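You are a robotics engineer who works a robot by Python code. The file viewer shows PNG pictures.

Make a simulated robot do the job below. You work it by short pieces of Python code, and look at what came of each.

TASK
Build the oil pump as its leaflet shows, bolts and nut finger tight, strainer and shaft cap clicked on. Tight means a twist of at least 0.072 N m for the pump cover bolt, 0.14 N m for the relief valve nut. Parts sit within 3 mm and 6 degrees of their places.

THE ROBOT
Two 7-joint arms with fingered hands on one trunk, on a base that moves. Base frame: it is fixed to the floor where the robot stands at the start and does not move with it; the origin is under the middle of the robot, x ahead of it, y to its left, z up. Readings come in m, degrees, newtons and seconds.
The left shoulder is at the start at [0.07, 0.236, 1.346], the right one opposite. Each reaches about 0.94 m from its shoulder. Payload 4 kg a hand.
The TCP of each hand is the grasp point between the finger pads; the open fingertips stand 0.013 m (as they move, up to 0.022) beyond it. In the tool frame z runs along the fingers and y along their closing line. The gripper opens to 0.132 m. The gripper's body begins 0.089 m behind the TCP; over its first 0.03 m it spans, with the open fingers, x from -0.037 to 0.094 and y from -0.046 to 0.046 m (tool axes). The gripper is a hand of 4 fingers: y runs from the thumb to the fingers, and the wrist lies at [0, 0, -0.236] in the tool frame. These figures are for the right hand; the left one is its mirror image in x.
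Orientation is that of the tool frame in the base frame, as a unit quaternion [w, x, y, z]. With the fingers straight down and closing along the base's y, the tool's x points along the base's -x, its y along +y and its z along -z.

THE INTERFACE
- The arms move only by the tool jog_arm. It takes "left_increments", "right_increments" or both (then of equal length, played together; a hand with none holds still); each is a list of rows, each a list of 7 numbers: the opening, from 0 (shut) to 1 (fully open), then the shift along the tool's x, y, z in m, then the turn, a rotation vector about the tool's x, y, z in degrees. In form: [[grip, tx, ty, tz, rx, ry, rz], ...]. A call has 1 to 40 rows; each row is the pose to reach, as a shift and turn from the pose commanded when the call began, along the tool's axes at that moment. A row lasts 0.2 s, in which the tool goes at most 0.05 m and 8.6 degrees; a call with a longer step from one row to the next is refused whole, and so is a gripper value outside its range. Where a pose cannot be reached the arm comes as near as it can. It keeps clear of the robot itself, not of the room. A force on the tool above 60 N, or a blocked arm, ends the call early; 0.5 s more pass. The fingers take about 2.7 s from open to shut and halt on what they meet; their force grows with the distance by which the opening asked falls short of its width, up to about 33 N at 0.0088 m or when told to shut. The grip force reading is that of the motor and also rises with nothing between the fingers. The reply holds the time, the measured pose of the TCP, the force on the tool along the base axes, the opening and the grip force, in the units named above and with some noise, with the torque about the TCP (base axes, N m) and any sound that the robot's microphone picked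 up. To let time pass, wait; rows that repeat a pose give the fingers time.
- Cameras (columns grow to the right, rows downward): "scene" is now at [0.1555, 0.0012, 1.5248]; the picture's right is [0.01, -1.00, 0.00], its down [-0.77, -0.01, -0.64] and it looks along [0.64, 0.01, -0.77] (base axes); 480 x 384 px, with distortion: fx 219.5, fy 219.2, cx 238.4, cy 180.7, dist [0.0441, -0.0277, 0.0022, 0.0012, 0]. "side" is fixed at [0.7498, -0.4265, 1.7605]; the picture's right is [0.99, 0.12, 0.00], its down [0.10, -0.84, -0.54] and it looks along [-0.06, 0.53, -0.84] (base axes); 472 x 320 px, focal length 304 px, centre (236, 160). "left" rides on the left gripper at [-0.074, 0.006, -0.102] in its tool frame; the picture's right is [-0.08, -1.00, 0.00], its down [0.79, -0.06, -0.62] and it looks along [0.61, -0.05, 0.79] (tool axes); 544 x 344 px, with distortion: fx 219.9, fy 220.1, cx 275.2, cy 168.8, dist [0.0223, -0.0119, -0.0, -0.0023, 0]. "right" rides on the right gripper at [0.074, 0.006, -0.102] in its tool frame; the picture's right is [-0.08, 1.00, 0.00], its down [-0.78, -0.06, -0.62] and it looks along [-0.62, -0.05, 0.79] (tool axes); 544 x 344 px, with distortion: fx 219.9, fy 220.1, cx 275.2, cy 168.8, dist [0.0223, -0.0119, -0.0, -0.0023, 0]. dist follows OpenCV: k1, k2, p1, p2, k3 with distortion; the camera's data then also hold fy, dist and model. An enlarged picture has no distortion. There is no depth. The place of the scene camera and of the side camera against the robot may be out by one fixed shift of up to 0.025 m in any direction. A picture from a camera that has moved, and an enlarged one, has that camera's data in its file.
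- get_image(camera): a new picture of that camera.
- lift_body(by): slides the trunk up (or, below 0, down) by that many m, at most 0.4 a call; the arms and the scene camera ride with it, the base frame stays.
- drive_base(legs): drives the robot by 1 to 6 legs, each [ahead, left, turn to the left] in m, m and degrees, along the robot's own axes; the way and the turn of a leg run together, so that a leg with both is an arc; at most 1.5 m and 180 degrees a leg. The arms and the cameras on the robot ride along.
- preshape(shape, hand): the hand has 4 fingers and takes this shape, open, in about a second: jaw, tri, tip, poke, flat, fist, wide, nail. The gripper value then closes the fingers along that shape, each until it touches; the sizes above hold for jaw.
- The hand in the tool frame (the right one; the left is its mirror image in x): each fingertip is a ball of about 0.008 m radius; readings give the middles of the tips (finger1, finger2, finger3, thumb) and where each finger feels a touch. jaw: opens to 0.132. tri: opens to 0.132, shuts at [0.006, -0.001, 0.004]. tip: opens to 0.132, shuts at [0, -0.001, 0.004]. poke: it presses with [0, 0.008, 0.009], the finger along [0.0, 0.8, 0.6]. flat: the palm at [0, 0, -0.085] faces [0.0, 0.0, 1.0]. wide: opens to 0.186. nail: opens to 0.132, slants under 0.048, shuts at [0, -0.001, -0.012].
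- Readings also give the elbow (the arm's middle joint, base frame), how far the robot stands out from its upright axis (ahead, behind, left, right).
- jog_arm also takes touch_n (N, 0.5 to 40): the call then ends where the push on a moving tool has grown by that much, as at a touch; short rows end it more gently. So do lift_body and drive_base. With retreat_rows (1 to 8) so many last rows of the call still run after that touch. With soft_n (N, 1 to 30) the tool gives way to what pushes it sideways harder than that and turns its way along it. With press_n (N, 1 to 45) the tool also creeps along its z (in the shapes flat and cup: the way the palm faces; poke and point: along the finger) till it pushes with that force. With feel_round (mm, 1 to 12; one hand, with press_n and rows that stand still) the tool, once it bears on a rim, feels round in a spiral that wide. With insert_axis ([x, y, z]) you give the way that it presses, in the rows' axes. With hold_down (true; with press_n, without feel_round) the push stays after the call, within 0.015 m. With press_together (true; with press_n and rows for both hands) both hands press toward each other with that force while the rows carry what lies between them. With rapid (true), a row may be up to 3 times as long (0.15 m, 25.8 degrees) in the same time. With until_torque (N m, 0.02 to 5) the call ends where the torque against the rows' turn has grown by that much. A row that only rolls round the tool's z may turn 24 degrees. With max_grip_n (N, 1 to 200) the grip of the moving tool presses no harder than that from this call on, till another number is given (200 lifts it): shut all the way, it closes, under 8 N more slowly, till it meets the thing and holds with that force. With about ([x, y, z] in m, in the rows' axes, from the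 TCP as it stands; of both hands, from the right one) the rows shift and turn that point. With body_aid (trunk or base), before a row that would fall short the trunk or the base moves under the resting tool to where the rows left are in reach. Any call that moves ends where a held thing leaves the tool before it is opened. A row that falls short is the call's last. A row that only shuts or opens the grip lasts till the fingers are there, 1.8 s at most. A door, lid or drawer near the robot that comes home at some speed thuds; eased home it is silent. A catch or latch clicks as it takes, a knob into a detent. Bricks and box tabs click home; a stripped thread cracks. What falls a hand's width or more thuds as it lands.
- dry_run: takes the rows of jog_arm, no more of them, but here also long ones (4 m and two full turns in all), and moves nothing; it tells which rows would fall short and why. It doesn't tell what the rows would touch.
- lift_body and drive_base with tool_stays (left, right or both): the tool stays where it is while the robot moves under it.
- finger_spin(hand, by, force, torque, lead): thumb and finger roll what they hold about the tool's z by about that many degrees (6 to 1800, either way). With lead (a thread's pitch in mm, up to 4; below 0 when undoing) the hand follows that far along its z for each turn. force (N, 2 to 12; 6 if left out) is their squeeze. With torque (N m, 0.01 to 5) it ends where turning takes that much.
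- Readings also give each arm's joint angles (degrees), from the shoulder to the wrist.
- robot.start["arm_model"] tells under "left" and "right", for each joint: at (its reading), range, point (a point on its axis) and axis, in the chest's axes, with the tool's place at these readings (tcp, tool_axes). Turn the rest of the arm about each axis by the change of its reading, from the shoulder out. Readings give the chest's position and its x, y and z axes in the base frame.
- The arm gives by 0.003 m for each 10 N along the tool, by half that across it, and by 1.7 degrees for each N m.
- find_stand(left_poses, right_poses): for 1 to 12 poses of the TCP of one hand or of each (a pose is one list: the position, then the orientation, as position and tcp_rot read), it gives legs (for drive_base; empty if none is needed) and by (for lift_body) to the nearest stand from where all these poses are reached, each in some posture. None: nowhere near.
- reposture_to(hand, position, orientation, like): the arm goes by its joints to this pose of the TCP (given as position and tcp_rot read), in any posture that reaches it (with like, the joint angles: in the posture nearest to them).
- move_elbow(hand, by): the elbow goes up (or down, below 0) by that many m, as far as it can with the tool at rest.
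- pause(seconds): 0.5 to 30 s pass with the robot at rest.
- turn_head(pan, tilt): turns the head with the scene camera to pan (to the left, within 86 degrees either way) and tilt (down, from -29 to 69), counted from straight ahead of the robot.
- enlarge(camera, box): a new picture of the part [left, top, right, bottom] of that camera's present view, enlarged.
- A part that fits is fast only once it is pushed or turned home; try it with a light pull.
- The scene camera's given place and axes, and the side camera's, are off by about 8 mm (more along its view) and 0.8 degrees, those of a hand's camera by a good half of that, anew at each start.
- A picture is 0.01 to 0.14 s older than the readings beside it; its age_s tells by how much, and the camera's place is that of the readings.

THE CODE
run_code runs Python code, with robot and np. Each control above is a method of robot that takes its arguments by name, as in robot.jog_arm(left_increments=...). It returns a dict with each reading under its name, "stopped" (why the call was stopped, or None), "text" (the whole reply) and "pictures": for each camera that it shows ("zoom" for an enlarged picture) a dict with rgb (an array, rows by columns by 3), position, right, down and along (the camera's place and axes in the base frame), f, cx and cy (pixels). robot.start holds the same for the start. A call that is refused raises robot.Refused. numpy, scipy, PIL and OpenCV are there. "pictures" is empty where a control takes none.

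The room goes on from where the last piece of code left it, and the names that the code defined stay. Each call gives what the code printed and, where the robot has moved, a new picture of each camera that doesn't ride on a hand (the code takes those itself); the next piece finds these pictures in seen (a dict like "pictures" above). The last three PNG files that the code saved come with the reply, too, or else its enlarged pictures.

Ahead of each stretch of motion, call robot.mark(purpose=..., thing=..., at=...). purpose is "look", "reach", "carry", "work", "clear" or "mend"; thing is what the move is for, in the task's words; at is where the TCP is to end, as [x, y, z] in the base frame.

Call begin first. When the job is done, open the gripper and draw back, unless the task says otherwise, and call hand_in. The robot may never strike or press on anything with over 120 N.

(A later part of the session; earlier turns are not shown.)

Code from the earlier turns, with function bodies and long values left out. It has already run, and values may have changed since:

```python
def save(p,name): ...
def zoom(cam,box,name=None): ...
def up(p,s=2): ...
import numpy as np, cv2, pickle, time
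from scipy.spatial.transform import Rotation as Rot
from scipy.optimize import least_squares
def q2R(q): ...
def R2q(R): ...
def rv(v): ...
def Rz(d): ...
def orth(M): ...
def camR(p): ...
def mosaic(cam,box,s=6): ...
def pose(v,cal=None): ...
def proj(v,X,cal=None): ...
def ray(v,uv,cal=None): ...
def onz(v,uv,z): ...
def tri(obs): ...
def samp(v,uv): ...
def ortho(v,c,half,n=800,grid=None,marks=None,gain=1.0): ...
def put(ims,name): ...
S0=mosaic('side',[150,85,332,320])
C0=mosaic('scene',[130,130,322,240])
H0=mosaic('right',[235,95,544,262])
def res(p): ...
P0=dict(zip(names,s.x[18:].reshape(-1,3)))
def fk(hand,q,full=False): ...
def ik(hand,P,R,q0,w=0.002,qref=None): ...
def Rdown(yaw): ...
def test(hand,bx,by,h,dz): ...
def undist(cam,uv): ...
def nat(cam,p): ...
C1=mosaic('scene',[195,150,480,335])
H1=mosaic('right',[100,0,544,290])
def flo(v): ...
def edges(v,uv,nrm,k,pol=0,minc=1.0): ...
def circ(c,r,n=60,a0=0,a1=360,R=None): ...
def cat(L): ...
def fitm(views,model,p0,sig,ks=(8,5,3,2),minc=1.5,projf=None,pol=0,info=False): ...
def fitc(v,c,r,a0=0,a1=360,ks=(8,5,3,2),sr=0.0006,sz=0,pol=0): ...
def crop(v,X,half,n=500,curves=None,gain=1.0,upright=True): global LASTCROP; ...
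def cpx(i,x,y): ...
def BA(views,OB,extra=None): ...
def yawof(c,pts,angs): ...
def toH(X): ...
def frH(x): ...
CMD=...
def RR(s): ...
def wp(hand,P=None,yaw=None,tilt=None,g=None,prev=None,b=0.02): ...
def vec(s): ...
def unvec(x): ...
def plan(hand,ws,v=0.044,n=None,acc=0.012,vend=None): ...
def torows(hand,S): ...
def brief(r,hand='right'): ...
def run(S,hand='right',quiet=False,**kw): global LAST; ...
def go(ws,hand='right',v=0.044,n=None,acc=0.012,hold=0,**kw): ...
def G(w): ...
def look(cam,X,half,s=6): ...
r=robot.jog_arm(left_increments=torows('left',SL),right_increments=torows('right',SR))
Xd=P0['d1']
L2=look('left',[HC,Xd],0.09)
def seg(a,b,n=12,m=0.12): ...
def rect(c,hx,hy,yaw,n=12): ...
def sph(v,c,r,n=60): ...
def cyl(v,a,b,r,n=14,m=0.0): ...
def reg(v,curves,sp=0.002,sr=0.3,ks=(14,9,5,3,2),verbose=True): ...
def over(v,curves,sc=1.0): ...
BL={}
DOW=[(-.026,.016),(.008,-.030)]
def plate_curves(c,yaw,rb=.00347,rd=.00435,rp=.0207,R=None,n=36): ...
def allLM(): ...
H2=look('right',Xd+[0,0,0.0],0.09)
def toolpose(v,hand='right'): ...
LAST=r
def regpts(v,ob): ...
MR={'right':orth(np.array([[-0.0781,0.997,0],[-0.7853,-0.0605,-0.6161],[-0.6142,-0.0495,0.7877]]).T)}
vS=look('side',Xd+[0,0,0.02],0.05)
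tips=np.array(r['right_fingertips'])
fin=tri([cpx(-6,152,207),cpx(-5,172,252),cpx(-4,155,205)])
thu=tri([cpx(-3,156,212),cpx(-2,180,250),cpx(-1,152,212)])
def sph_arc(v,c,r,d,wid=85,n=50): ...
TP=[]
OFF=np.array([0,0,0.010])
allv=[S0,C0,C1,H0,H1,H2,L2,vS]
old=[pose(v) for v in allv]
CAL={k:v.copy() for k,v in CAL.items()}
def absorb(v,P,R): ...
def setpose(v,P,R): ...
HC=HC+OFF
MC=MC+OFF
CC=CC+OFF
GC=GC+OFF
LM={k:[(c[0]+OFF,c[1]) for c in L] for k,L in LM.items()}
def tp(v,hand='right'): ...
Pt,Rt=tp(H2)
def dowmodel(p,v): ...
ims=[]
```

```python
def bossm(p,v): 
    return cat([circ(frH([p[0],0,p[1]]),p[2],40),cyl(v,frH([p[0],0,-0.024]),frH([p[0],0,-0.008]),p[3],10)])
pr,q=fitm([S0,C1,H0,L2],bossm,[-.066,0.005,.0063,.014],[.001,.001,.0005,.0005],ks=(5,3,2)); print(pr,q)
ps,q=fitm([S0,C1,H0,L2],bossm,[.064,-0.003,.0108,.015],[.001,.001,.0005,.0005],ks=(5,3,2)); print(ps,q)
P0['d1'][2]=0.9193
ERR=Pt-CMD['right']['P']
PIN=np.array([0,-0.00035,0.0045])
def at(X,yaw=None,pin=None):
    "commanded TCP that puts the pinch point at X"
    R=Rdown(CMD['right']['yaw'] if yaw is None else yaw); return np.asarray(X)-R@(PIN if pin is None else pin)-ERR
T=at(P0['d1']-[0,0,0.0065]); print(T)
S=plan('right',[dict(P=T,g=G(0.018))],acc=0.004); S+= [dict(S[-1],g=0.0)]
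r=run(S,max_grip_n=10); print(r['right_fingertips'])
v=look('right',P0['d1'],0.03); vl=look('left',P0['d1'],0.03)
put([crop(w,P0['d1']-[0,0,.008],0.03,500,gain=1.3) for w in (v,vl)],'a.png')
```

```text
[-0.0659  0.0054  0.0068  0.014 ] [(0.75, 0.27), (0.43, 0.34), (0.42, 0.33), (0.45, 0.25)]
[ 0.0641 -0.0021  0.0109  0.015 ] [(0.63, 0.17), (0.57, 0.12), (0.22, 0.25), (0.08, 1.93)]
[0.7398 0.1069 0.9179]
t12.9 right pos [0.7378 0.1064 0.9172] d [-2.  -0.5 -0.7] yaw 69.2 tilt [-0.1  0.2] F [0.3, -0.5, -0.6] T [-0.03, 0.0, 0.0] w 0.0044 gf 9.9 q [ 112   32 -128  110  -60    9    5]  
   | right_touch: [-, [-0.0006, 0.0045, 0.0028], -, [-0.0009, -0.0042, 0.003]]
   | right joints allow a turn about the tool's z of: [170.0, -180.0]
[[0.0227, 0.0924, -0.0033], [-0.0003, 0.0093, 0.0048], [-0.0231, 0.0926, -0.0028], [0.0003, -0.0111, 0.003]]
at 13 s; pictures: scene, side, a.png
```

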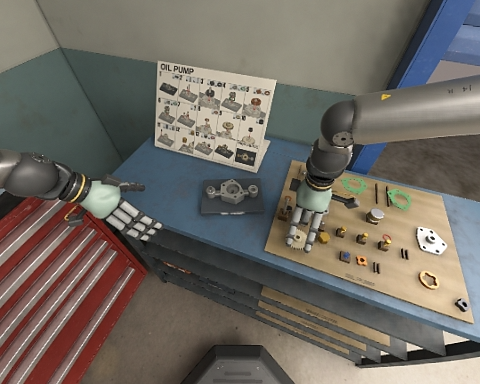

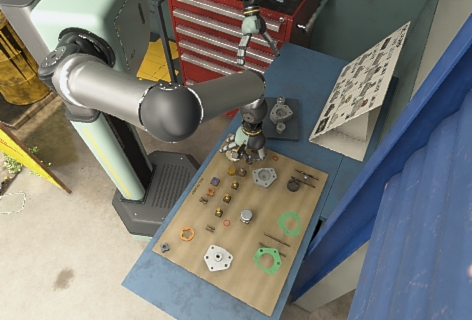

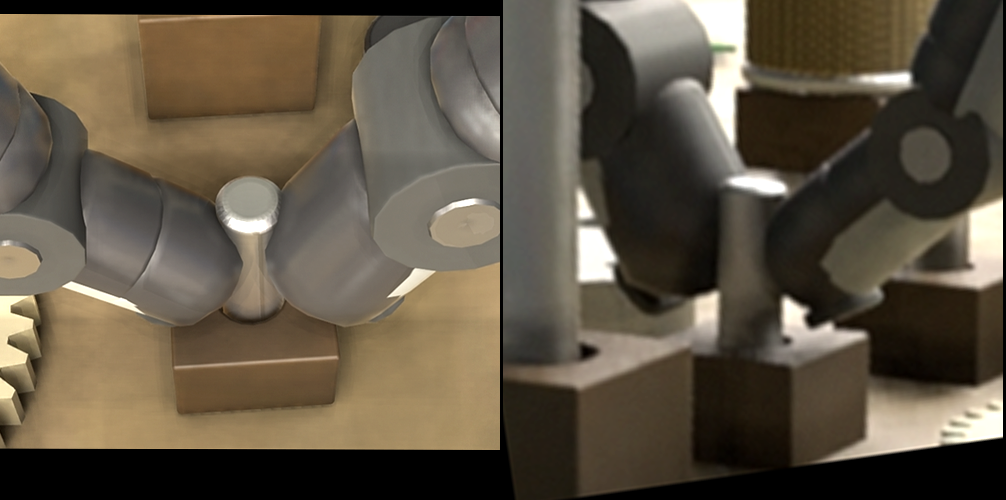

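```python
def Pc(): return CMD['right']['P'].copy()
def xyz(P,z): return np.array([P[0],P[1],z])
LM['boss']=[circ(frH([-.066,0,0.0054]),.0068,40),circ(frH([.064,0,-0.0021]),.0109,50)]
T=at(frH([*DOW[0],0])+[0,0,0.005+0.0265])
robot.mark(purpose='carry',thing='dowel',at=list(T-[0,0,0.017]))
r=go([dict(P=xyz(Pc(),1.025),b=0.015),dict(P=xyz(T,1.025),b=0.04),dict(P=T)])
def views(X,half=0.045,cams=('right','left','scene','side'),lm=None,verbose=True):
    out={}
    for c in cams:
        v=look(c,[X,HC] if lm is None else X,half+(0.03 if c=='right' else 0.015)); out[c]=v
        if c in ADJ and c!='right': setpose(v,*ADJ[c])
        reg(v,lm or (LM['house']+LM['boss']),sp=0.0015 if c=='right' else 0.0007,sr=0.2 if c=='right' else 0.05,ks=(14,9,5,3,2) if c=='right' else (5,3,2),verbose=verbose)
    return out
ADJ={'left':pose(L2),'scene':pose(C1),'side':pose(S0)}
X=frH([*DOW[0],0.015]); V=views(X); tp(V['right'])
put([crop(v,X,0.03,400,LM['house'],1.3) for v in V.values()],'a.png'); put(over(V['right'],LM['house']+LM['boss'],0.7),'b.png')
```

```text
t16.7 right pos [0.847  0.3316 0.9635] d [-1.  -2.1  1.9] yaw 69.2 tilt [-0.1  0.2] F [0.1, -0.1, 0.2] T [0.01, 0.0, 0.0] w 0.0044 gf 10.1 q [ 108   -8 -124   63  -64   32    4]  
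   | right_touch: [-, [-0.0006, 0.0031, 0.0038], -, [-0.0015, -0.0041, 0.0033]]
   | right joints allow a turn about the tool's z of: [180.0, -190.0]
reg right [ 0.55 -0.42 -0.64] [ 0.02 -0.03  0.15] [(0.52, 0.2)] 292 sd [0.27 0.26 0.15] [0.1  0.1  0.03]
reg left [-0.26  0.29  0.16] [-0.    0.01  0.02] [(0.58, 0.34)] 342 sd [0.25 0.36 0.2 ] [0.03 0.03 0.03]
reg scene [ 0.42 -1.66  0.24] [0.13 0.   0.01] [(0.66, 0.22)] 328 sd [0.36 0.3  0.4 ] [0.03 0.03 0.03]
reg side [-0.01 -0.05  0.04] [ 0. -0.  0.] [(0.74, 0.22)] 328 sd [0.38 0.41 0.43] [0.02 0.03 0.03]
tool [0.8486 0.3322 0.9618] -cmd mm [ 0.62 -1.49  0.2 ] deg [-0.07  0.27  0.1 ]
at 17 s; pictures: scene, side, a.png, b.png
```

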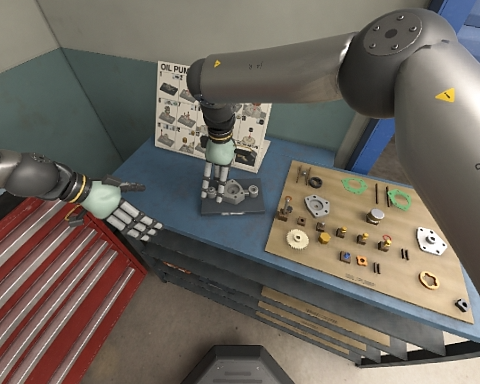

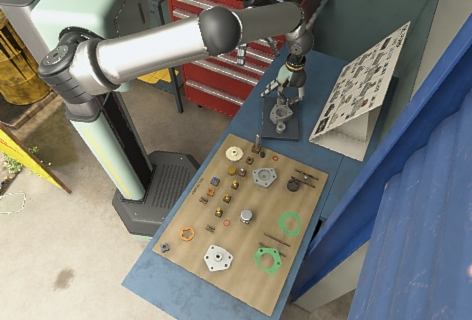

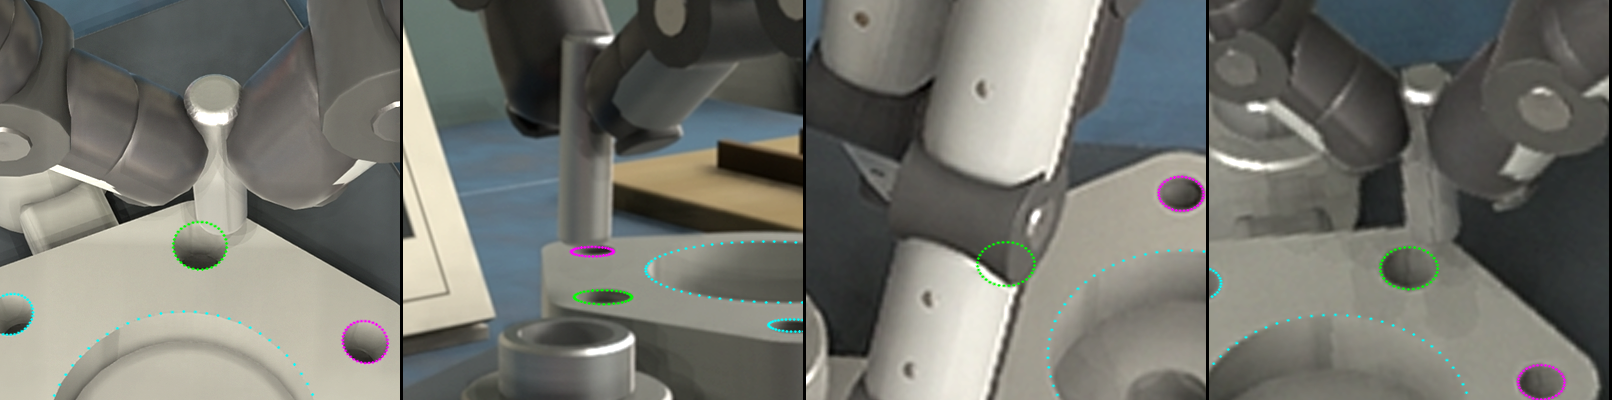

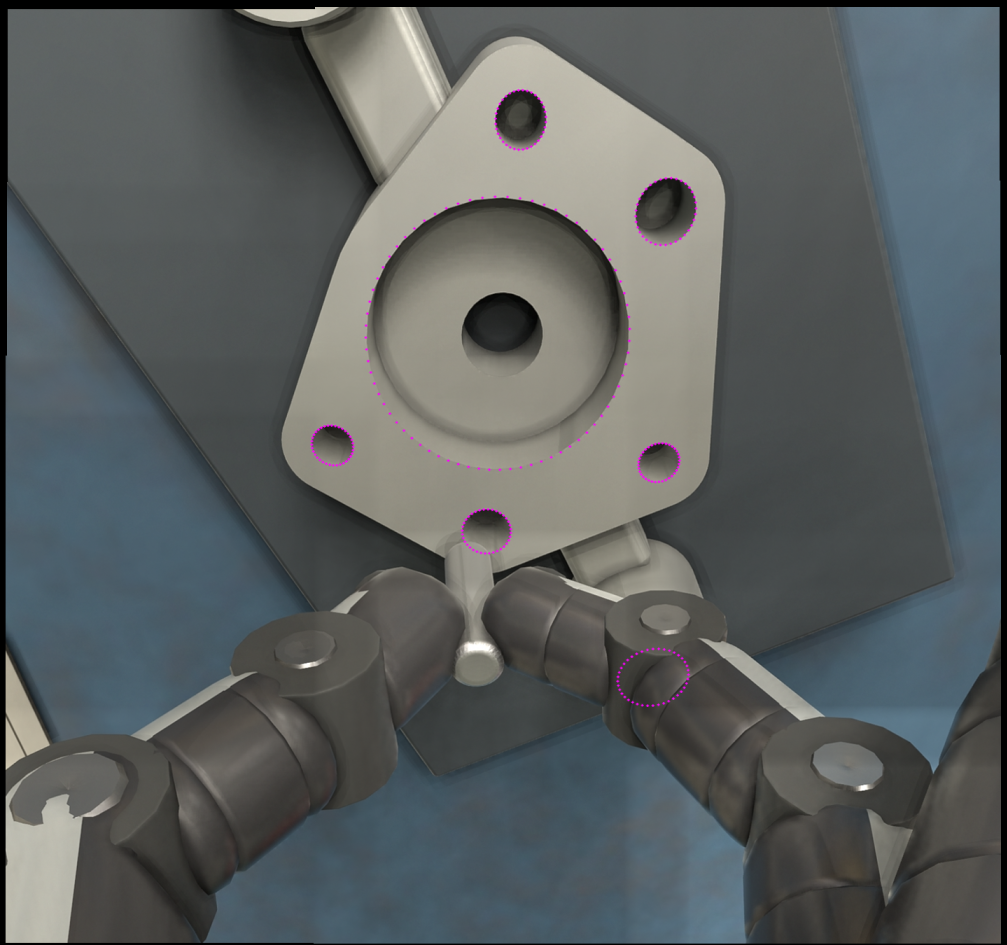

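```python
lib = r'''
def axR(a,b): return rv([np.radians(a),np.radians(b),0])
def rodmodel(spans,circles):
    """p = bottom x,y,z, tilt about x, y (deg); spans: (h0,h1,r); circles: (h,r,mode)"""
    def m(p,v):
        R=axR(p[3],p[4]); ax=R[:,2]; L=[]
        for h0,h1,r in spans: L.append(cyl(v,p[:3]+ax*h0,p[:3]+ax*h1,r,max(4,int((h1-h0)/0.001))))
        P,_=pose(v); w=(P-p[:3])@R; a=np.degrees(np.arctan2(w[1],w[0]))
        for h,r,mode in circles:
            a0,a1={'all':(0,360),'near':(a-70,a+70),'far':(a+110,a+250)}[mode]
            L.append(circ(p[:3]+ax*h,r,36 if mode=='all' else 16,a0,a1,R))
        return cat(L)
    return m
def fitrod(vs,m,p0,ks=(10,6,4,3,2),sig=(.002,.002,.001,4,4)):
    p,q,sd=fitm(vs,m,p0,sig,ks,info=True); print('rod',np.round(p[:3],5),'tilt',np.round(p[3:5],2),q,'sd',np.round(sd[:3]*1000,2),np.round(sd[3:5],2)); return p
def retilt(p,hole,dz=0.0,dyaw=0.0,level=True):
    """commanded state that stands the held thing (origin p[:3], tilt p[3:5]) upright at hole+dz"""
    s=CMD['right']; Rc=Rz(dyaw)@(axR(p[3],p[4]).T if level else np.eye(3))
    P=np.asarray(hole)+[0,0,dz]+Rc@(s['P']+ERR-p[:3])-ERR
    yaw=s['yaw']+dyaw; Rn=Rc@RR(s); t=np.degrees(Rot.from_matrix(Rn@Rdown(yaw).T).as_rotvec())
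    return dict(P=P,yaw=yaw,tilt=t)
'''
open('lib7.py','w').write(lib); exec(lib)
Pt,Rt=tp(V['right']); ERR=Pt-Pc()
mD=rodmodel([(0.002,0.016,.004),(0.028,0.031,.004)],[(0.033,.0026,'all'),(0.0005,.0036,'near')])
top=tri([cpx(-4,212,94),cpx(-3,186,37),cpx(-1,217,76)]); bot=tri([cpx(-4,221,225),cpx(-3,183,246),cpx(-1,226,226)]); print(top,bot,np.linalg.norm(top[0]-bot[0]))
ax=(top[0]-bot[0])/np.linalg.norm(top[0]-bot[0])
vs=[V['right'],V['left'],V['side']]
p=fitrod(vs,mD,[*(top[0]-ax*0.033),-np.degrees(ax[1]),np.degrees(ax[0])],ks=(5,4,3,2))
print((p[:3]-frH([*DOW[0],0]))*1000)
put([crop(v,X+[0,0,.003],0.022,450,[mD(p,v)],1.3) for v in vs],'a.png')
```

```text
tool [0.8486 0.3322 0.9618] -cmd mm [ 0.62 -1.49  0.2 ] deg [-0.07  0.27  0.1 ]
(array([0.8497, 0.335 , 0.9648]), [9.009786268948521e-05, 0.0004378485177536244, 0.0005183424306631686]) (array([0.8509, 0.3333, 0.9328]), [0.0010604276760414835, 0.0003373952767505694, 0.0012750781791703442]) 0.03209213893377478
rod [0.851  0.3332 0.9315] tilt [-2.93 -2.05] [(0.41, 0.21), (0.36, 0.43), (0.49, 0.35)] sd [0.05 0.13 0.09] [0.32 0.18]
[ 3.5387 -0.7112  6.456 ]
at 17 s; pictures: a.png
```

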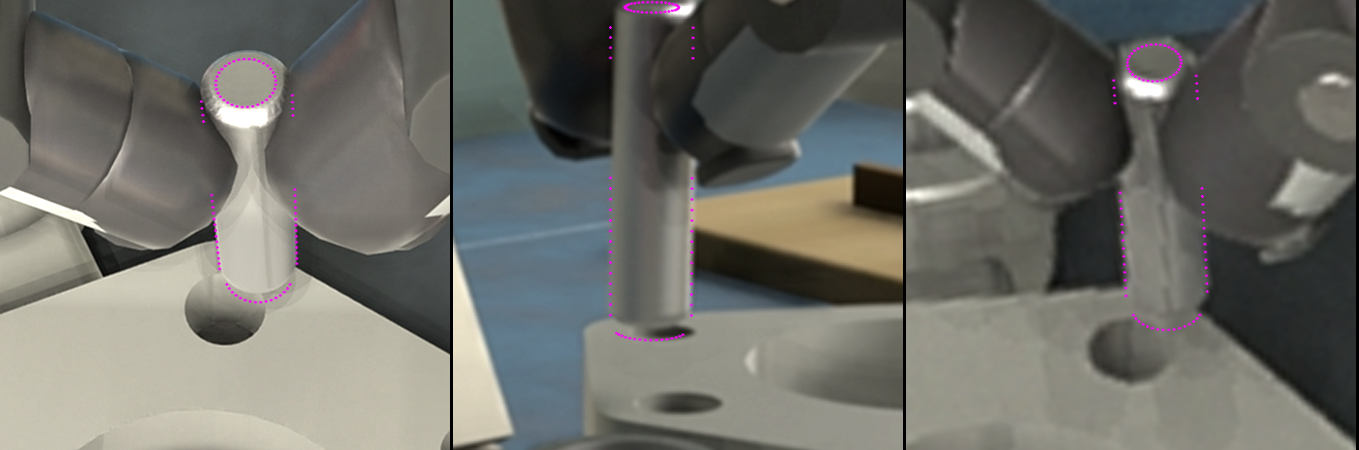

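```python
mD=rodmodel([(0.002,0.013,.004)],[(0.032,.0027,'all'),(0.0011,.004,'near')])
p=fitrod(vs,mD,[0.8509,0.3335,0.9327,-2.5,-2.2],ks=(4,3,2,2))
print((p[:3]-frH([*DOW[0],0]))*1000)
put([crop(v,X+[0,0,.006],0.022,520,[mD(p,v)],1.3) for v in vs],'a.png')
```

```text
rod [0.8512 0.3338 0.9323] tilt [-2.06 -2.61] [(0.53, 0.12), (0.43, 0.57), (0.51, 0.41)] sd [0.04 0.06 0.07] [0.18 0.17]
[ 3.7345 -0.0492  7.3101]
at 17 s; pictures: a.png
```

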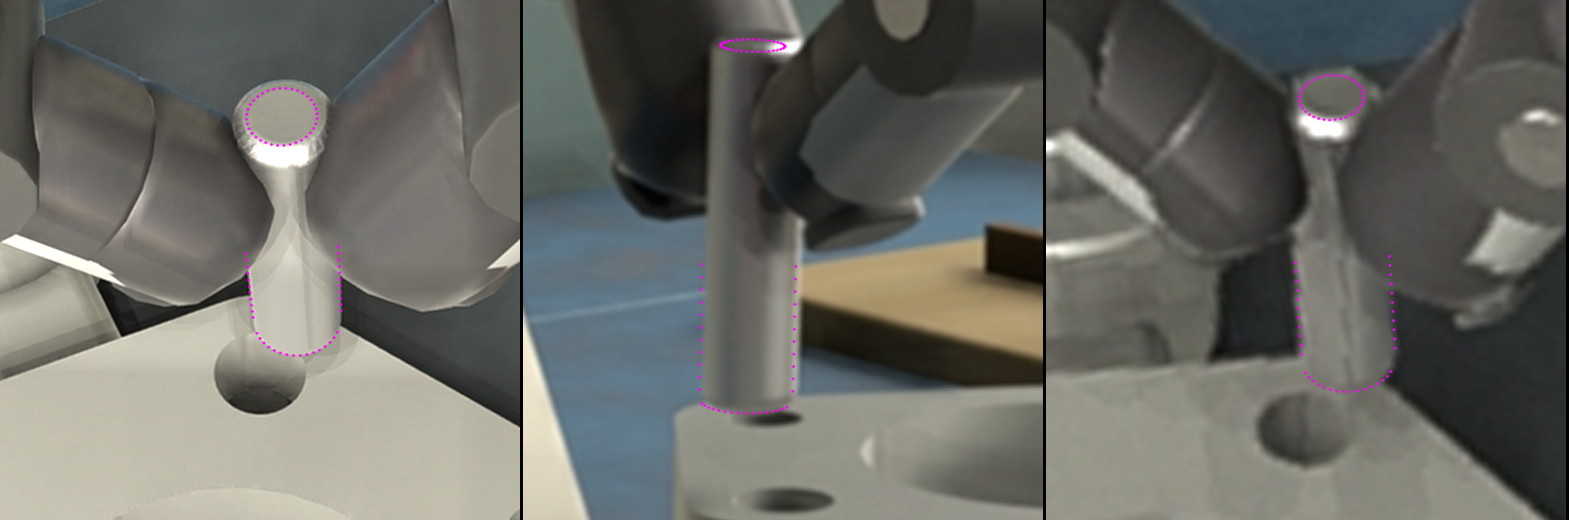

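```python
lib = r'''
def fitjoint(V,keys,m,p0,sig,lm=None,ks=(6,4,3,2),pr=True):
    """fit object p and the right camera's pose together, on the object and the landmarks"""
    vr=V['right']; n=len(p0); C=cat(lm or (LM['house']+LM['boss']))
    def pf(v,X,p):
        if v is vr: v['adj']=p[n:]
        return proj(v,X)
    def mm(p,v):
        if v is vr: v['adj']=p[n:]; return cat([m(p[:n],v),C])
        return m(p[:n],v)
    p,q,sd=fitm([V[k] for k in keys],mm,np.r_[p0,vr['adj']],np.r_[sig,[.001]*3,[.003]*3],ks,projf=pf,info=True); vr['adj']=p[n:]
    if pr: print('fit',np.round(p[:3],5),np.round(p[3:n],2),q,'sd',np.round(sd[:3]*1000,2),np.round(sd[3:n],2))
    return p[:n]
RS=(.002,.002,.001,4,4)
def sync(v):
    global ERR
    Pt,Rt=tp(v); ERR=Pt-CMD['right']['P']
'''
open('lib8.py','w').write(lib); exec(lib)
p=fitjoint(V,['right','left','side'],mD,p,RS); sync(V['right'])
hole=frH([*DOW[0],0]); print((p[:3]-hole)*1000)
w=retilt(p,hole,0.0015); print(w)
r=go(w,acc=0.003)
X=hole+[0,0,0.012]; V=views(X,cams=('right','left','side')); 
p=fitjoint(V,['right','left','side'],mD,[*(hole+[0,0,0.0015]),0,0],RS); sync(V['right']); print((p[:3]-hole)*1000)
put([crop(v,X+[0,0,.003],0.022,480,[mD(p,v)],1.3) for v in V.values()],'a.png')
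```

```text
fit [0.8512 0.3338 0.9324] [-2.02 -3.29] [(0.44, 0.19), (0.42, 0.61), (0.46, 0.37)] sd [0.05 0.07 0.07] [0.18 0.16]
tool [0.8486 0.3322 0.9618] -cmd mm [ 0.61 -1.48  0.21] deg [-0.08  0.26  0.12]
[ 3.7543 -0.074   7.3769]
{'P': array([0.846 , 0.3328, 0.9558]), 'yaw': 69.3, 'tilt': array([2.0194, 3.2924, 0.    ])}
t18.1 right pos [0.8438 0.3309 0.9566] d [-2.2 -1.9  0.8] yaw 69.4 tilt [1.9 3. ] F [-1.2, -0.4, -0.3] T [-0.01, 0.0, 0.01] w 0.0044 gf 10.1 q [ 107   -7 -124   62  -64   35    2]  
   | right_touch: [-, [-0.001, 0.0025, 0.0041], -, [-0.001, -0.0039, 0.0029]]
   | right joints allow a turn about the tool's z of: [180.0, -190.0]
reg right [ 0.96 -0.2  -0.72] [-0.01 -0.11 -0.01] [(0.48, 0.25)] 301 sd [0.25 0.22 0.15] [0.09 0.09 0.03]
reg left [-0.27  0.14  0.25] [0.02 0.01 0.02] [(0.54, 0.37)] 342 sd [0.25 0.36 0.2 ] [0.03 0.03 0.03]
reg side [-0.01 -0.06  0.05] [ 0. -0. -0.] [(0.73, 0.2)] 328 sd [0.38 0.41 0.43] [0.02 0.03 0.03]
fit [0.846  0.3337 0.9257] [-0.85  2.17] [(0.44, 0.24), (0.38, 0.5), (0.7, 0.46)] sd [0.05 0.07 0.08] [0.22 0.19]
tool [0.845  0.331  0.9553] -cmd mm [-1.01 -1.74 -0.51] deg [-0.06 -0.23  0.1 ]
[-1.4617 -0.1968  0.6674]
at 18 s; pictures: scene, side, a.png
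```

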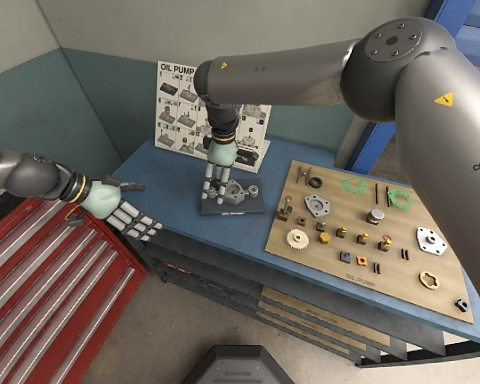

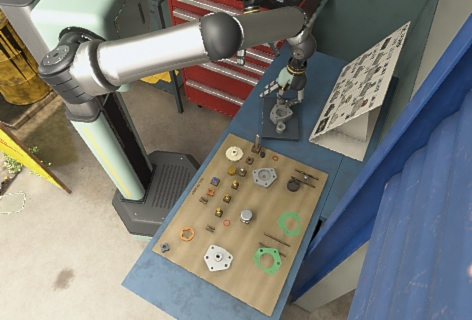

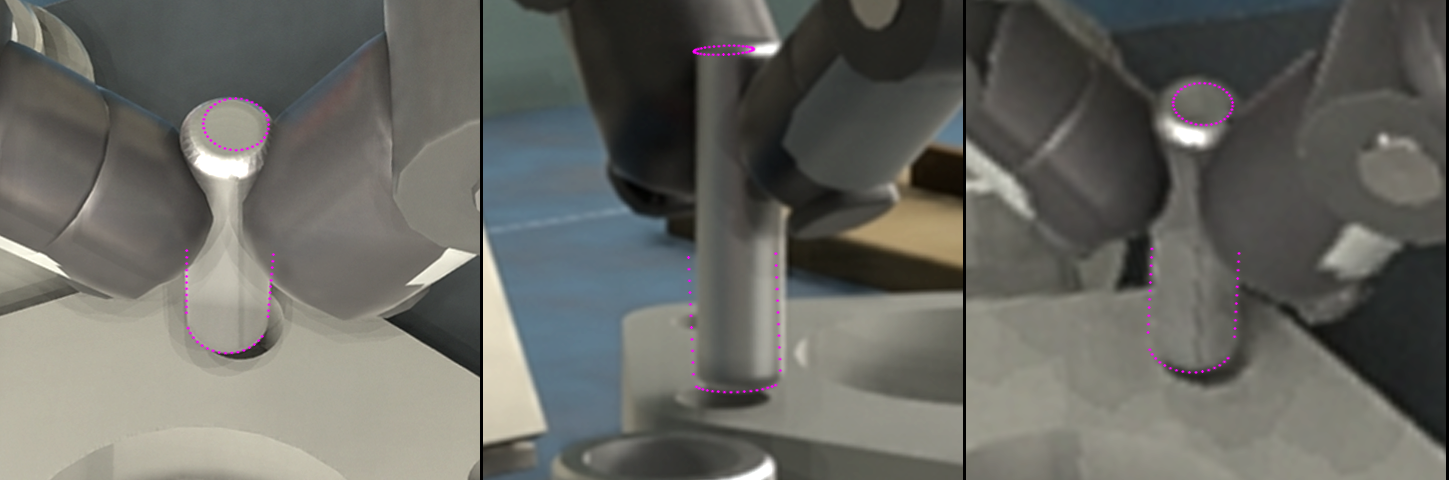

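```python
lib = r'''
def rend(v,c,R,r,f,side,n=16,wid=75):
    """silhouette of a rounded end; c = centre of the end face; side=+1 top, -1 bottom"""
    P,_=pose(v); cc=np.asarray(c)-side*f*R[:,2]; w=(P-cc)@R; a=np.arctan2(w[1],w[0])
    mid=a+(np.pi if side*w[2]>0 else 0); an=mid+np.radians(np.linspace(-wid,wid,n))
    rad=np.stack([np.cos(an),np.sin(an),0*an],1); t=np.stack([-np.sin(an),np.cos(an),0*an],1)
    q=rad*(r-f); ww=w-q; wr=(ww*rad).sum(1); wz=ww[:,2]; nn=np.hypot(wr,wz)
    nr=np.abs(wz)/nn; nz=-np.sign(wz)*wr/nn
    X=q+f*(rad*nr[:,None]+np.array([0,0,1.])*nz[:,None])
    return cc+X@R.T,t@R.T
def rodm(spans,ends=(),circles=()):
    base=rodmodel(spans,circles)
    def m(p,v):
        R=axR(p[3],p[4]); L=[base(p,v)]
        for h,r,f,side in ends: L.append(rend(v,p[:3]+R[:,2]*h,R,r,f,side))
        return cat(L)
    return m
'''
open('lib9.py','w').write(lib); exec(lib)
mD=rodm([(0.002,0.013,.004)],[(0.032,.004,.0013,1),(0,.004,.0013,-1)])
p=fitjoint(V,['right','left','side'],mD,[*(hole+[-0.0013,-0.0005,0.001]),0,0],RS,ks=(4,3,2,2)); sync(V['right']); print((p[:3]-hole)*1000)
put([crop(v,X+[0,0,.003],0.022,480,[mD(p,v)],1.3) for v in V.values()],'a.png')
```

```text
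fit [0.846  0.3335 0.9263] [0.07 0.5 ] [(0.47, 0.2), (0.33, 0.75), (0.65, 0.36)] sd [0.05 0.07 0.08] [0.19 0.17]
tool [0.8449 0.331  0.9553] -cmd mm [-1.01 -1.74 -0.5 ] deg [-0.05 -0.24  0.1 ]
[-1.4577 -0.4218  1.314 ]
at 18 s; pictures: a.png
```

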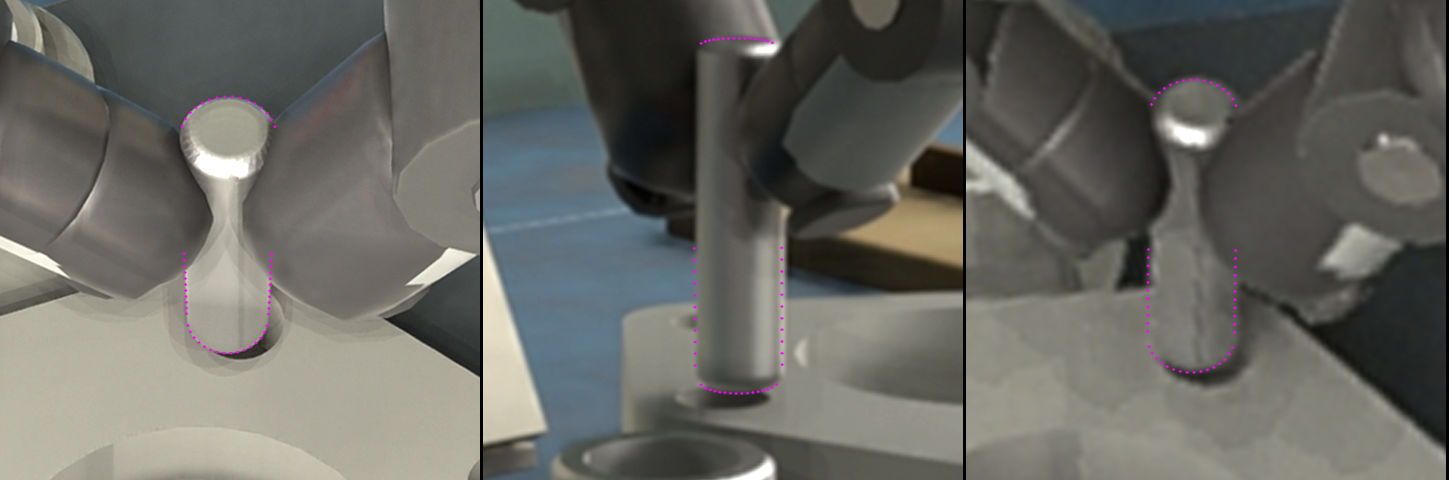

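```python
def down(d,step=0.002,shift=(0,0,0),**kw):
    s=CMD['right']; S=[]; P=s['P']+np.asarray(shift,float)
    if np.linalg.norm(shift)>0: S+=[dict(s,P=P)]*2
    n=int(np.ceil(abs(d)/step)); S+=[dict(s,P=P-[0,0,d*(i+1)/n]) for i in range(n)]
    r=run(S,**kw)
    if r['stopped']: CMD['right']['P']=np.r_[P[:2],r['right_position'][2]-0.0003]
    return r
r=down(0.016,shift=[0.00146,0.00042,0],touch_n=3)
V=views(X,cams=('right','left','side')); 
Pt,Rt=tp(V['right'])
put([crop(v,hole+[0,0,.008],0.022,480,gain=1.3) for v in V.values()],'a.png')
```

```text
t20.9 right pos [0.8465 0.3326 0.9424] d [-0.9 -0.6  2.6] yaw 69.4 tilt [1.9 3. ] F [-2.0, -1.2, -0.1] T [-0.02, 0.03, -0.02] w 0.0045 gf 9.6 q [ 105   -8 -125   60  -63   34    2] STOP: stopped in row 10 (right hand): the force on the tool changed by as much as was asked; the commanded pose now lies on the row's line, as far along as the tool got
   | right_touch: [-, [-0.0006, 0.0044, 0.0055], -, [-0.0011, -0.0035, 0.0028]]
   | right joints allow a turn about the tool's z of: [180.0, -190.0]
   | stopped in row 10 (right hand): the force on the tool changed by as much as was asked; the commanded pose now lies on the row's line, as far along as the tool got
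reg right [ 0.5  -1.04  0.83] [-0.02 -0.02 -0.04] [(0.11, 0.42)] 292 sd [0.3  0.26 0.24] [0.11 0.12 0.07]
reg left [-0.26  0.13  0.13] [ 0.01 -0.    0.02] [(0.33, 0.43)] 342 sd [0.27 0.39 0.2 ] [0.03 0.03 0.03]
reg side [-0.   -0.05  0.04] [ 0. -0.  0.] [(0.72, 0.21)] 328 sd [0.38 0.41 0.43] [0.02 0.03 0.03]
tool [0.8474 0.3328 0.9445] -cmd mm [-0.03 -0.34  2.38] deg [-0.1  -0.18  0.16]
at 21 s; pictures: scene, side, a.png
```

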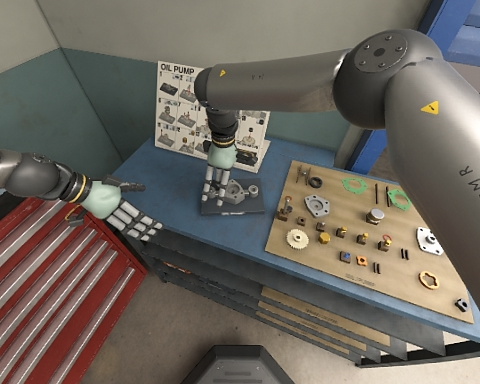

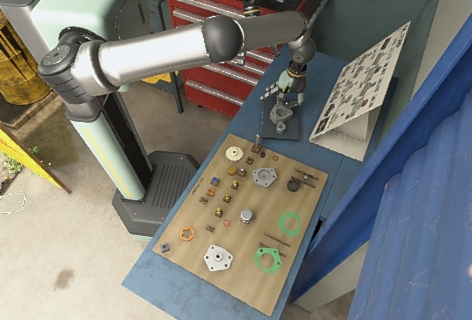

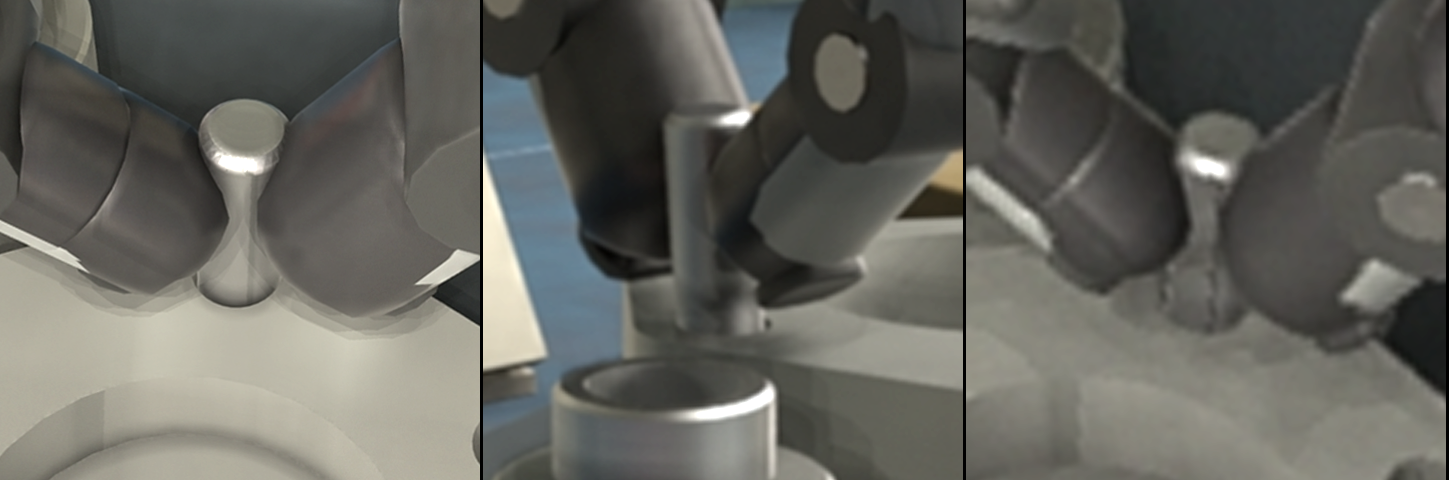

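```python
lib = r'''
def coarse(v,curves,rng=36):
    C=cat(curves); v.setdefault('adj',np.zeros(6)); uv=proj(v,C[0]); h,w=v['rgb'].shape[:2]; P,R=pose(v); dep=(C[0]-P)@R[:,2]
    m=(uv[:,0]>rng)&(uv[:,0]<w-rng)&(uv[:,1]>rng)&(uv[:,1]<h-rng)&(dep>0.02); X,T=C[0][m],C[1][m]; uv=uv[m]; dep=dep[m]
    if len(X)<10: return
    t=proj(v,X+T*1e-4)-uv; t/=np.linalg.norm(t,axis=1,keepdims=True); nr=np.stack([t[:,1],-t[:,0]],1)
    g=cv2.GaussianBlur(v['rgb'].astype(np.float32).mean(2),(0,0),2.0); gx=cv2.Sobel(g,cv2.CV_32F,1,0)/8; gy=cv2.Sobel(g,cv2.CV_32F,0,1)/8
    px=np.median(dep)/v['f']; best=(-1,None); a=np.arange(-rng,rng+1,2.0)*px
    D=np.stack(np.meshgrid(a,a),-1).reshape(-1,2)
    for dz in (-0.003,-0.0015,0,0.0015,0.003):
        Y=(X-P)@R; u=np.stack([(Y[None,:,0]-D[:,0:1]),(Y[None,:,1]-D[:,1:2])],-1)/(Y[None,:,2:3]-dz)*v['f']+[v['cx']-0.5,v['cy']-0.5]; u=u.astype(np.float32)
        sx=cv2.remap(gx,u[...,0],u[...,1],cv2.INTER_LINEAR); sy=cv2.remap(gy,u[...,0],u[...,1],cv2.INTER_LINEAR)
        sc=np.minimum(np.abs(sx*nr[:,0]+sy*nr[:,1]),3).mean(1); i=sc.argmax()
        if sc[i]>best[0]: best=(sc[i],np.r_[D[i],dz])
    v['adj']=v['adj']+np.r_[R@best[1],0,0,0]
def HLM(): return LM['house']+LM['boss']
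def views(X,half=0.045,cams=('right','left','side'),lm=None,verbose=False):
    out={}
    for c in cams:
        v=look(c,[X,HC] if lm is None else X,half+(0.025 if c=='right' else 0.015)); out[c]=v
        if c!='right': setpose(v,*ADJ[c])
        else: coarse(v,lm or HLM())
        if c=='side': continue
        if c=='left' and lm is not None: continue
        reg(v,lm or HLM(),sp=0.001 if c=='right' else 0.0005,sr=0.15 if c=='right' else 0.03,ks=(7,5,3,2) if c=='right' else (4,3,2),verbose=verbose or c=='right')
    return out
'''
open('lib10.py','w').write(lib); exec(lib)
v=V['right']; v['adj']=np.zeros(6); coarse(v,HLM()); reg(v,HLM(),0.001,0.15,(7,5,3,2)); Pt,Rt=tp(v)
CMD['right']['P'][2]=Pt[2]+0.0003
ERR=np.array([-0.0009,0.0003,-0.0006])
P0['d2'][2]=0.9193
T=at(P0['d2']+[0,0,0.004])
robot.mark(purpose='clear',thing='dowel',at=list(xyz(Pc(),1.0)))
r=run([dict(CMD['right'],g=G(0.022))])
robot.mark(purpose='reach',thing='second dowel',at=list(T-[0,0,0.0105]))
r=go([dict(P=xyz(Pc(),1.0),tilt=[0,0,0],b=0.02),dict(P=xyz(T,1.0),b=0.03),dict(P=T)])
V=views(P0['d2'],0.05,cams=('right',),lm=allLM()); sync(V['right'])
vl=look('left',HC,0.05); vs_=look('side',HC,0.05)
put([crop(V['right'],P0['d2'],0.03,450),crop(vl,hole,0.04,450,gain=1.3),crop(vs_,hole,0.04,450,gain=1.3)],'a.png')
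```

```text
reg right [ 0.72 -1.43 -1.8 ] [-0.01 -0.   -0.06] [(0.47, 0.22)] 292 sd [0.18 0.14 0.11] [0.07 0.07 0.03]
tool [0.8476 0.3325 0.9419] -cmd mm [ 0.17 -0.72 -0.24] deg [-0.09 -0.15  0.14]
t22.6 right pos [0.8465 0.3331 0.9423] d [-0.9 -0.1  0.1] yaw 69.3 tilt [1.9 3.1] F [0.7, -0.9, 1.0] T [0.01, 0.01, 0.0] w 0.0226 gf 0.1 q [ 105   -8 -125   60  -63   34    2]  
   | left_mean force: [0.03, -0.11, 0.01]
   | right_mean force: [-0.39, -0.49, 0.32]
   | right joints allow a turn about the tool's z of: [180.0, -190.0]
t25.9 right pos [0.7183 0.0539 0.9284] d [-3.2 -3.5  0. ] yaw 69.4 tilt [-0.1 -0.1] F [-0.1, -0.5, -0.8] T [-0.03, -0.03, -0.01] w 0.0229 gf 0.1 q [ 113   43 -126  116  -65    7   -1]  
   | right joints allow a turn about the tool's z of: [170.0, -170.0]
reg right [-0.51 -0.55  0.29] [ 0.09 -0.03  0.06] [(0.32, 0.34)] 456 sd [0.12 0.11 0.12] [0.04 0.04 0.02]
tool [0.719  0.0539 0.9281] -cmd mm [-2.44 -3.48 -0.35] deg [0.08 0.05 0.16]
at 26 s; pictures: scene, side, a.png
```

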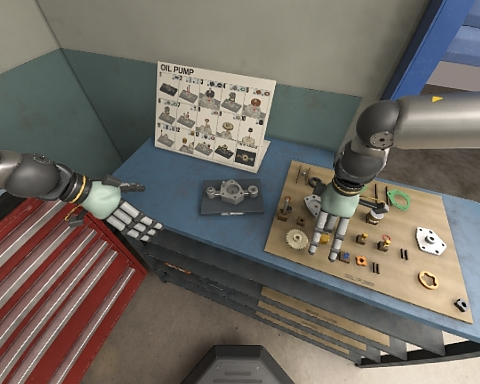

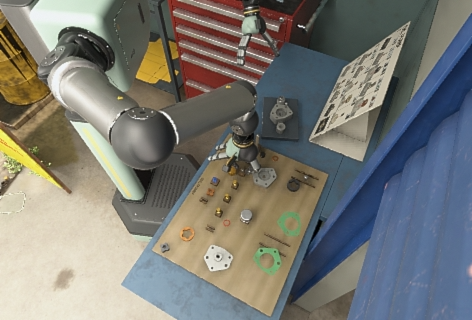

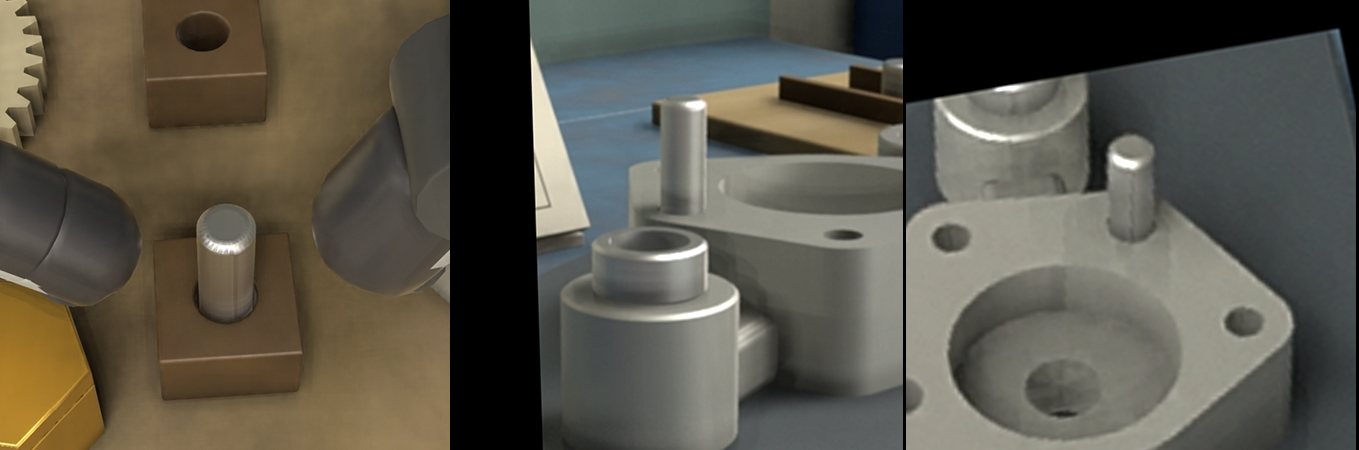

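```python
T=at(P0['d2']+[0,0,0.001],yaw=35)
r=go(dict(P=T,yaw=35,g=G(0.02)))
V=views(P0['d2'],0.05,cams=('right',),lm=allLM()); sync(V['right'])
put([crop(V['right'],P0['d2'],0.04,600)],'a.png')
```

```text
t27.8 right pos [0.7219 0.0608 0.925 ] d [-1.2 -0.5 -0.1] yaw 35.0 tilt [-0.   0.1] F [-0.3, -0.9, -0.6] T [0.01, -0.02, 0.01] w 0.0201 gf 0.0 q [ 111   43 -123  114  -67    6   34]  
   | right joints allow a turn about the tool's z of: [140.0, -210.0]
reg right [-1.15  0.55  0.01] [-0.02  0.    0.08] [(0.39, 0.21)] 530 sd [0.07 0.17 0.11] [0.06 0.03 0.02]
tool [0.7217 0.0605 0.9243] -cmd mm [-1.41 -0.8  -0.87] deg [0.05 0.06 0.16]
at 28 s; pictures: scene, side, a.png
```

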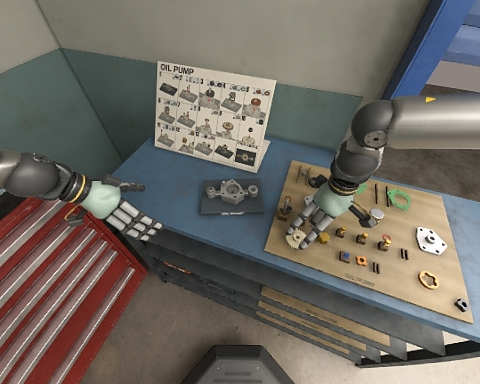

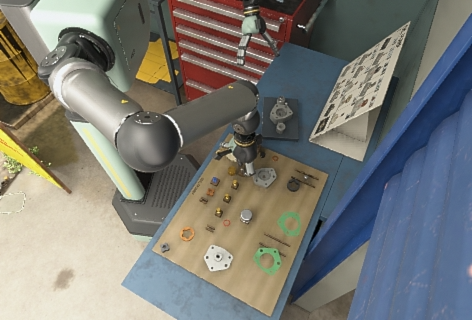

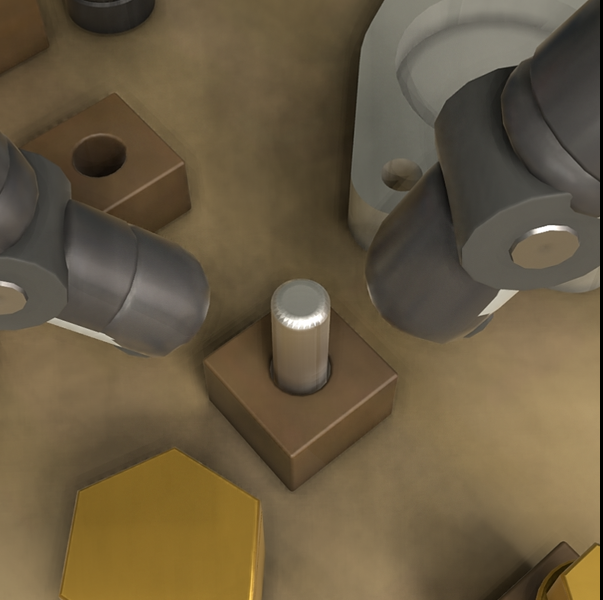

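```python
for i in range(2):
    r=robot.pause(seconds=0.7); brief(r)
    V=views(P0['d2'],0.04,cams=('right',),lm=allLM()); sync(V['right'])
```

```text
t28.5 right pos [0.7217 0.0608 0.925 ] d [-1.4 -0.5 -0.1] yaw 35.3 tilt [-0.1  0.1] F [0.3, -0.3, 1.0] T [0.01, 0.03, -0.05] w 0.0201 gf 0.2 q [ 111   43 -123  114  -67    6   34]  
   | left_mean force: [-0.21, -0.04, 0.26]
   | right_mean force: [0.04, -0.01, 0.15]
reg right [-1.02  0.45  0.01] [-0.02  0.01  0.1 ] [(0.42, 0.19)] 431 sd [0.07 0.18 0.11] [0.06 0.03 0.02]
tool [0.7216 0.0605 0.9243] -cmd mm [-1.55 -0.82 -0.88] deg [0.04 0.07 0.24]
t29.2 right pos [0.7217 0.0608 0.925 ] d [-1.4 -0.5 -0.1] yaw 35.3 tilt [-0.1 -0. ] F [0.5, -0.3, -0.2] T [-0.01, -0.03, -0.01] w 0.0201 gf 0.0 q [ 111   43 -123  114  -67    6   34]  
   | left_mean force: [-0.13, 0.11, 0.19]
   | right_mean force: [-0.08, -0.2, -0.21]
reg right [-1.03  0.51  0.02] [-0.01  0.01  0.1 ] [(0.43, 0.25)] 430 sd [0.09 0.18 0.12] [0.06 0.03 0.02]
tool [0.7216 0.0605 0.9243] -cmd mm [-1.53 -0.86 -0.86] deg [0.05 0.06 0.23]
at 29 s; pictures: scene, side, 376_zoom.png, 377_zoom.png, 378_zoom.png
```

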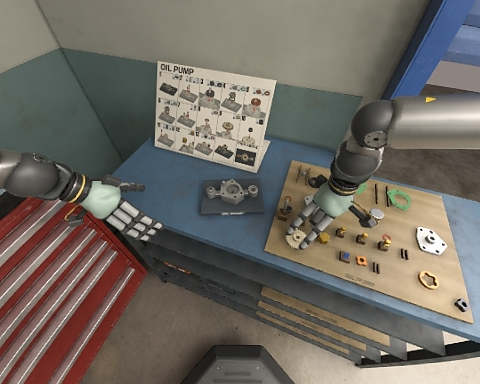

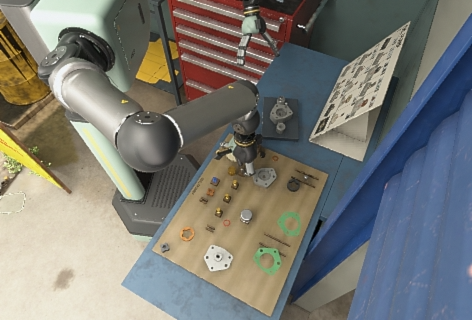

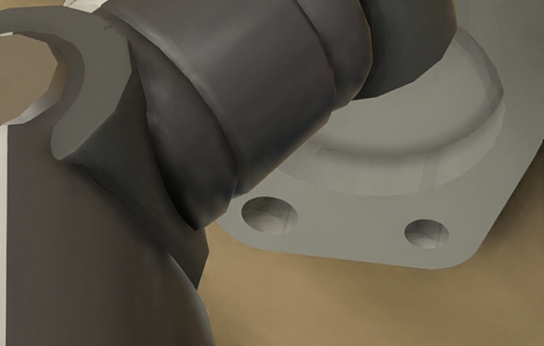

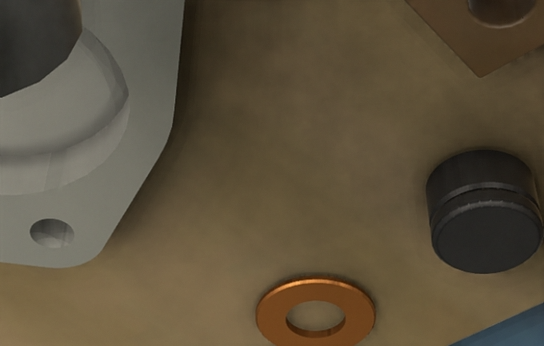

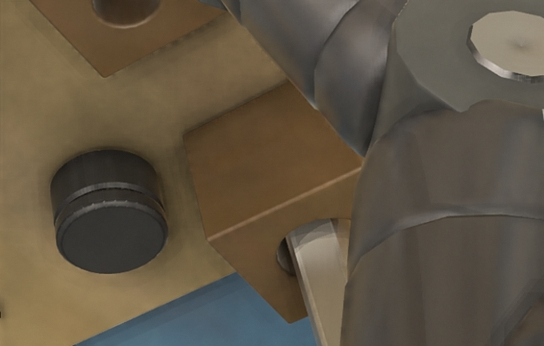

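```python
T=at(P0['d2']-[0,0,0.0065])
r=go(dict(P=T,g=G(0.018)),acc=0.003)
V=views(P0['d2'],0.04,cams=('right',),lm=allLM()); sync(V['right'])
print((at(P0['d2']-[0,0,0.0065])-Pc())*1000)
put([crop(V['right'],P0['d2'],0.03,400)],'a.png')
```

```text
t30.5 right pos [0.7215 0.0565 0.9181] d [-0.7 -2.2 -0.1] yaw 35.3 tilt [-0.1 -0. ] F [0.1, 0.6, 0.4] T [-0.02, 0.0, 0.02] w 0.0185 gf 0.0 q [ 110   43 -123  114  -67    5   33]  
   | right joints allow a turn about the tool's z of: [140.0, -210.0]
reg right [-1.06  0.85  0.16] [0.01 0.   0.05] [(0.39, 0.19)] 449 sd [0.08 0.17 0.12] [0.06 0.03 0.02]
tool [0.721 0.057 0.918] -cmd mm [-1.24 -1.75 -0.18] deg [-0.03  0.05  0.23]
[-0.2913  0.8849 -0.6795]
at 30 s; pictures: scene, side, a.png
```

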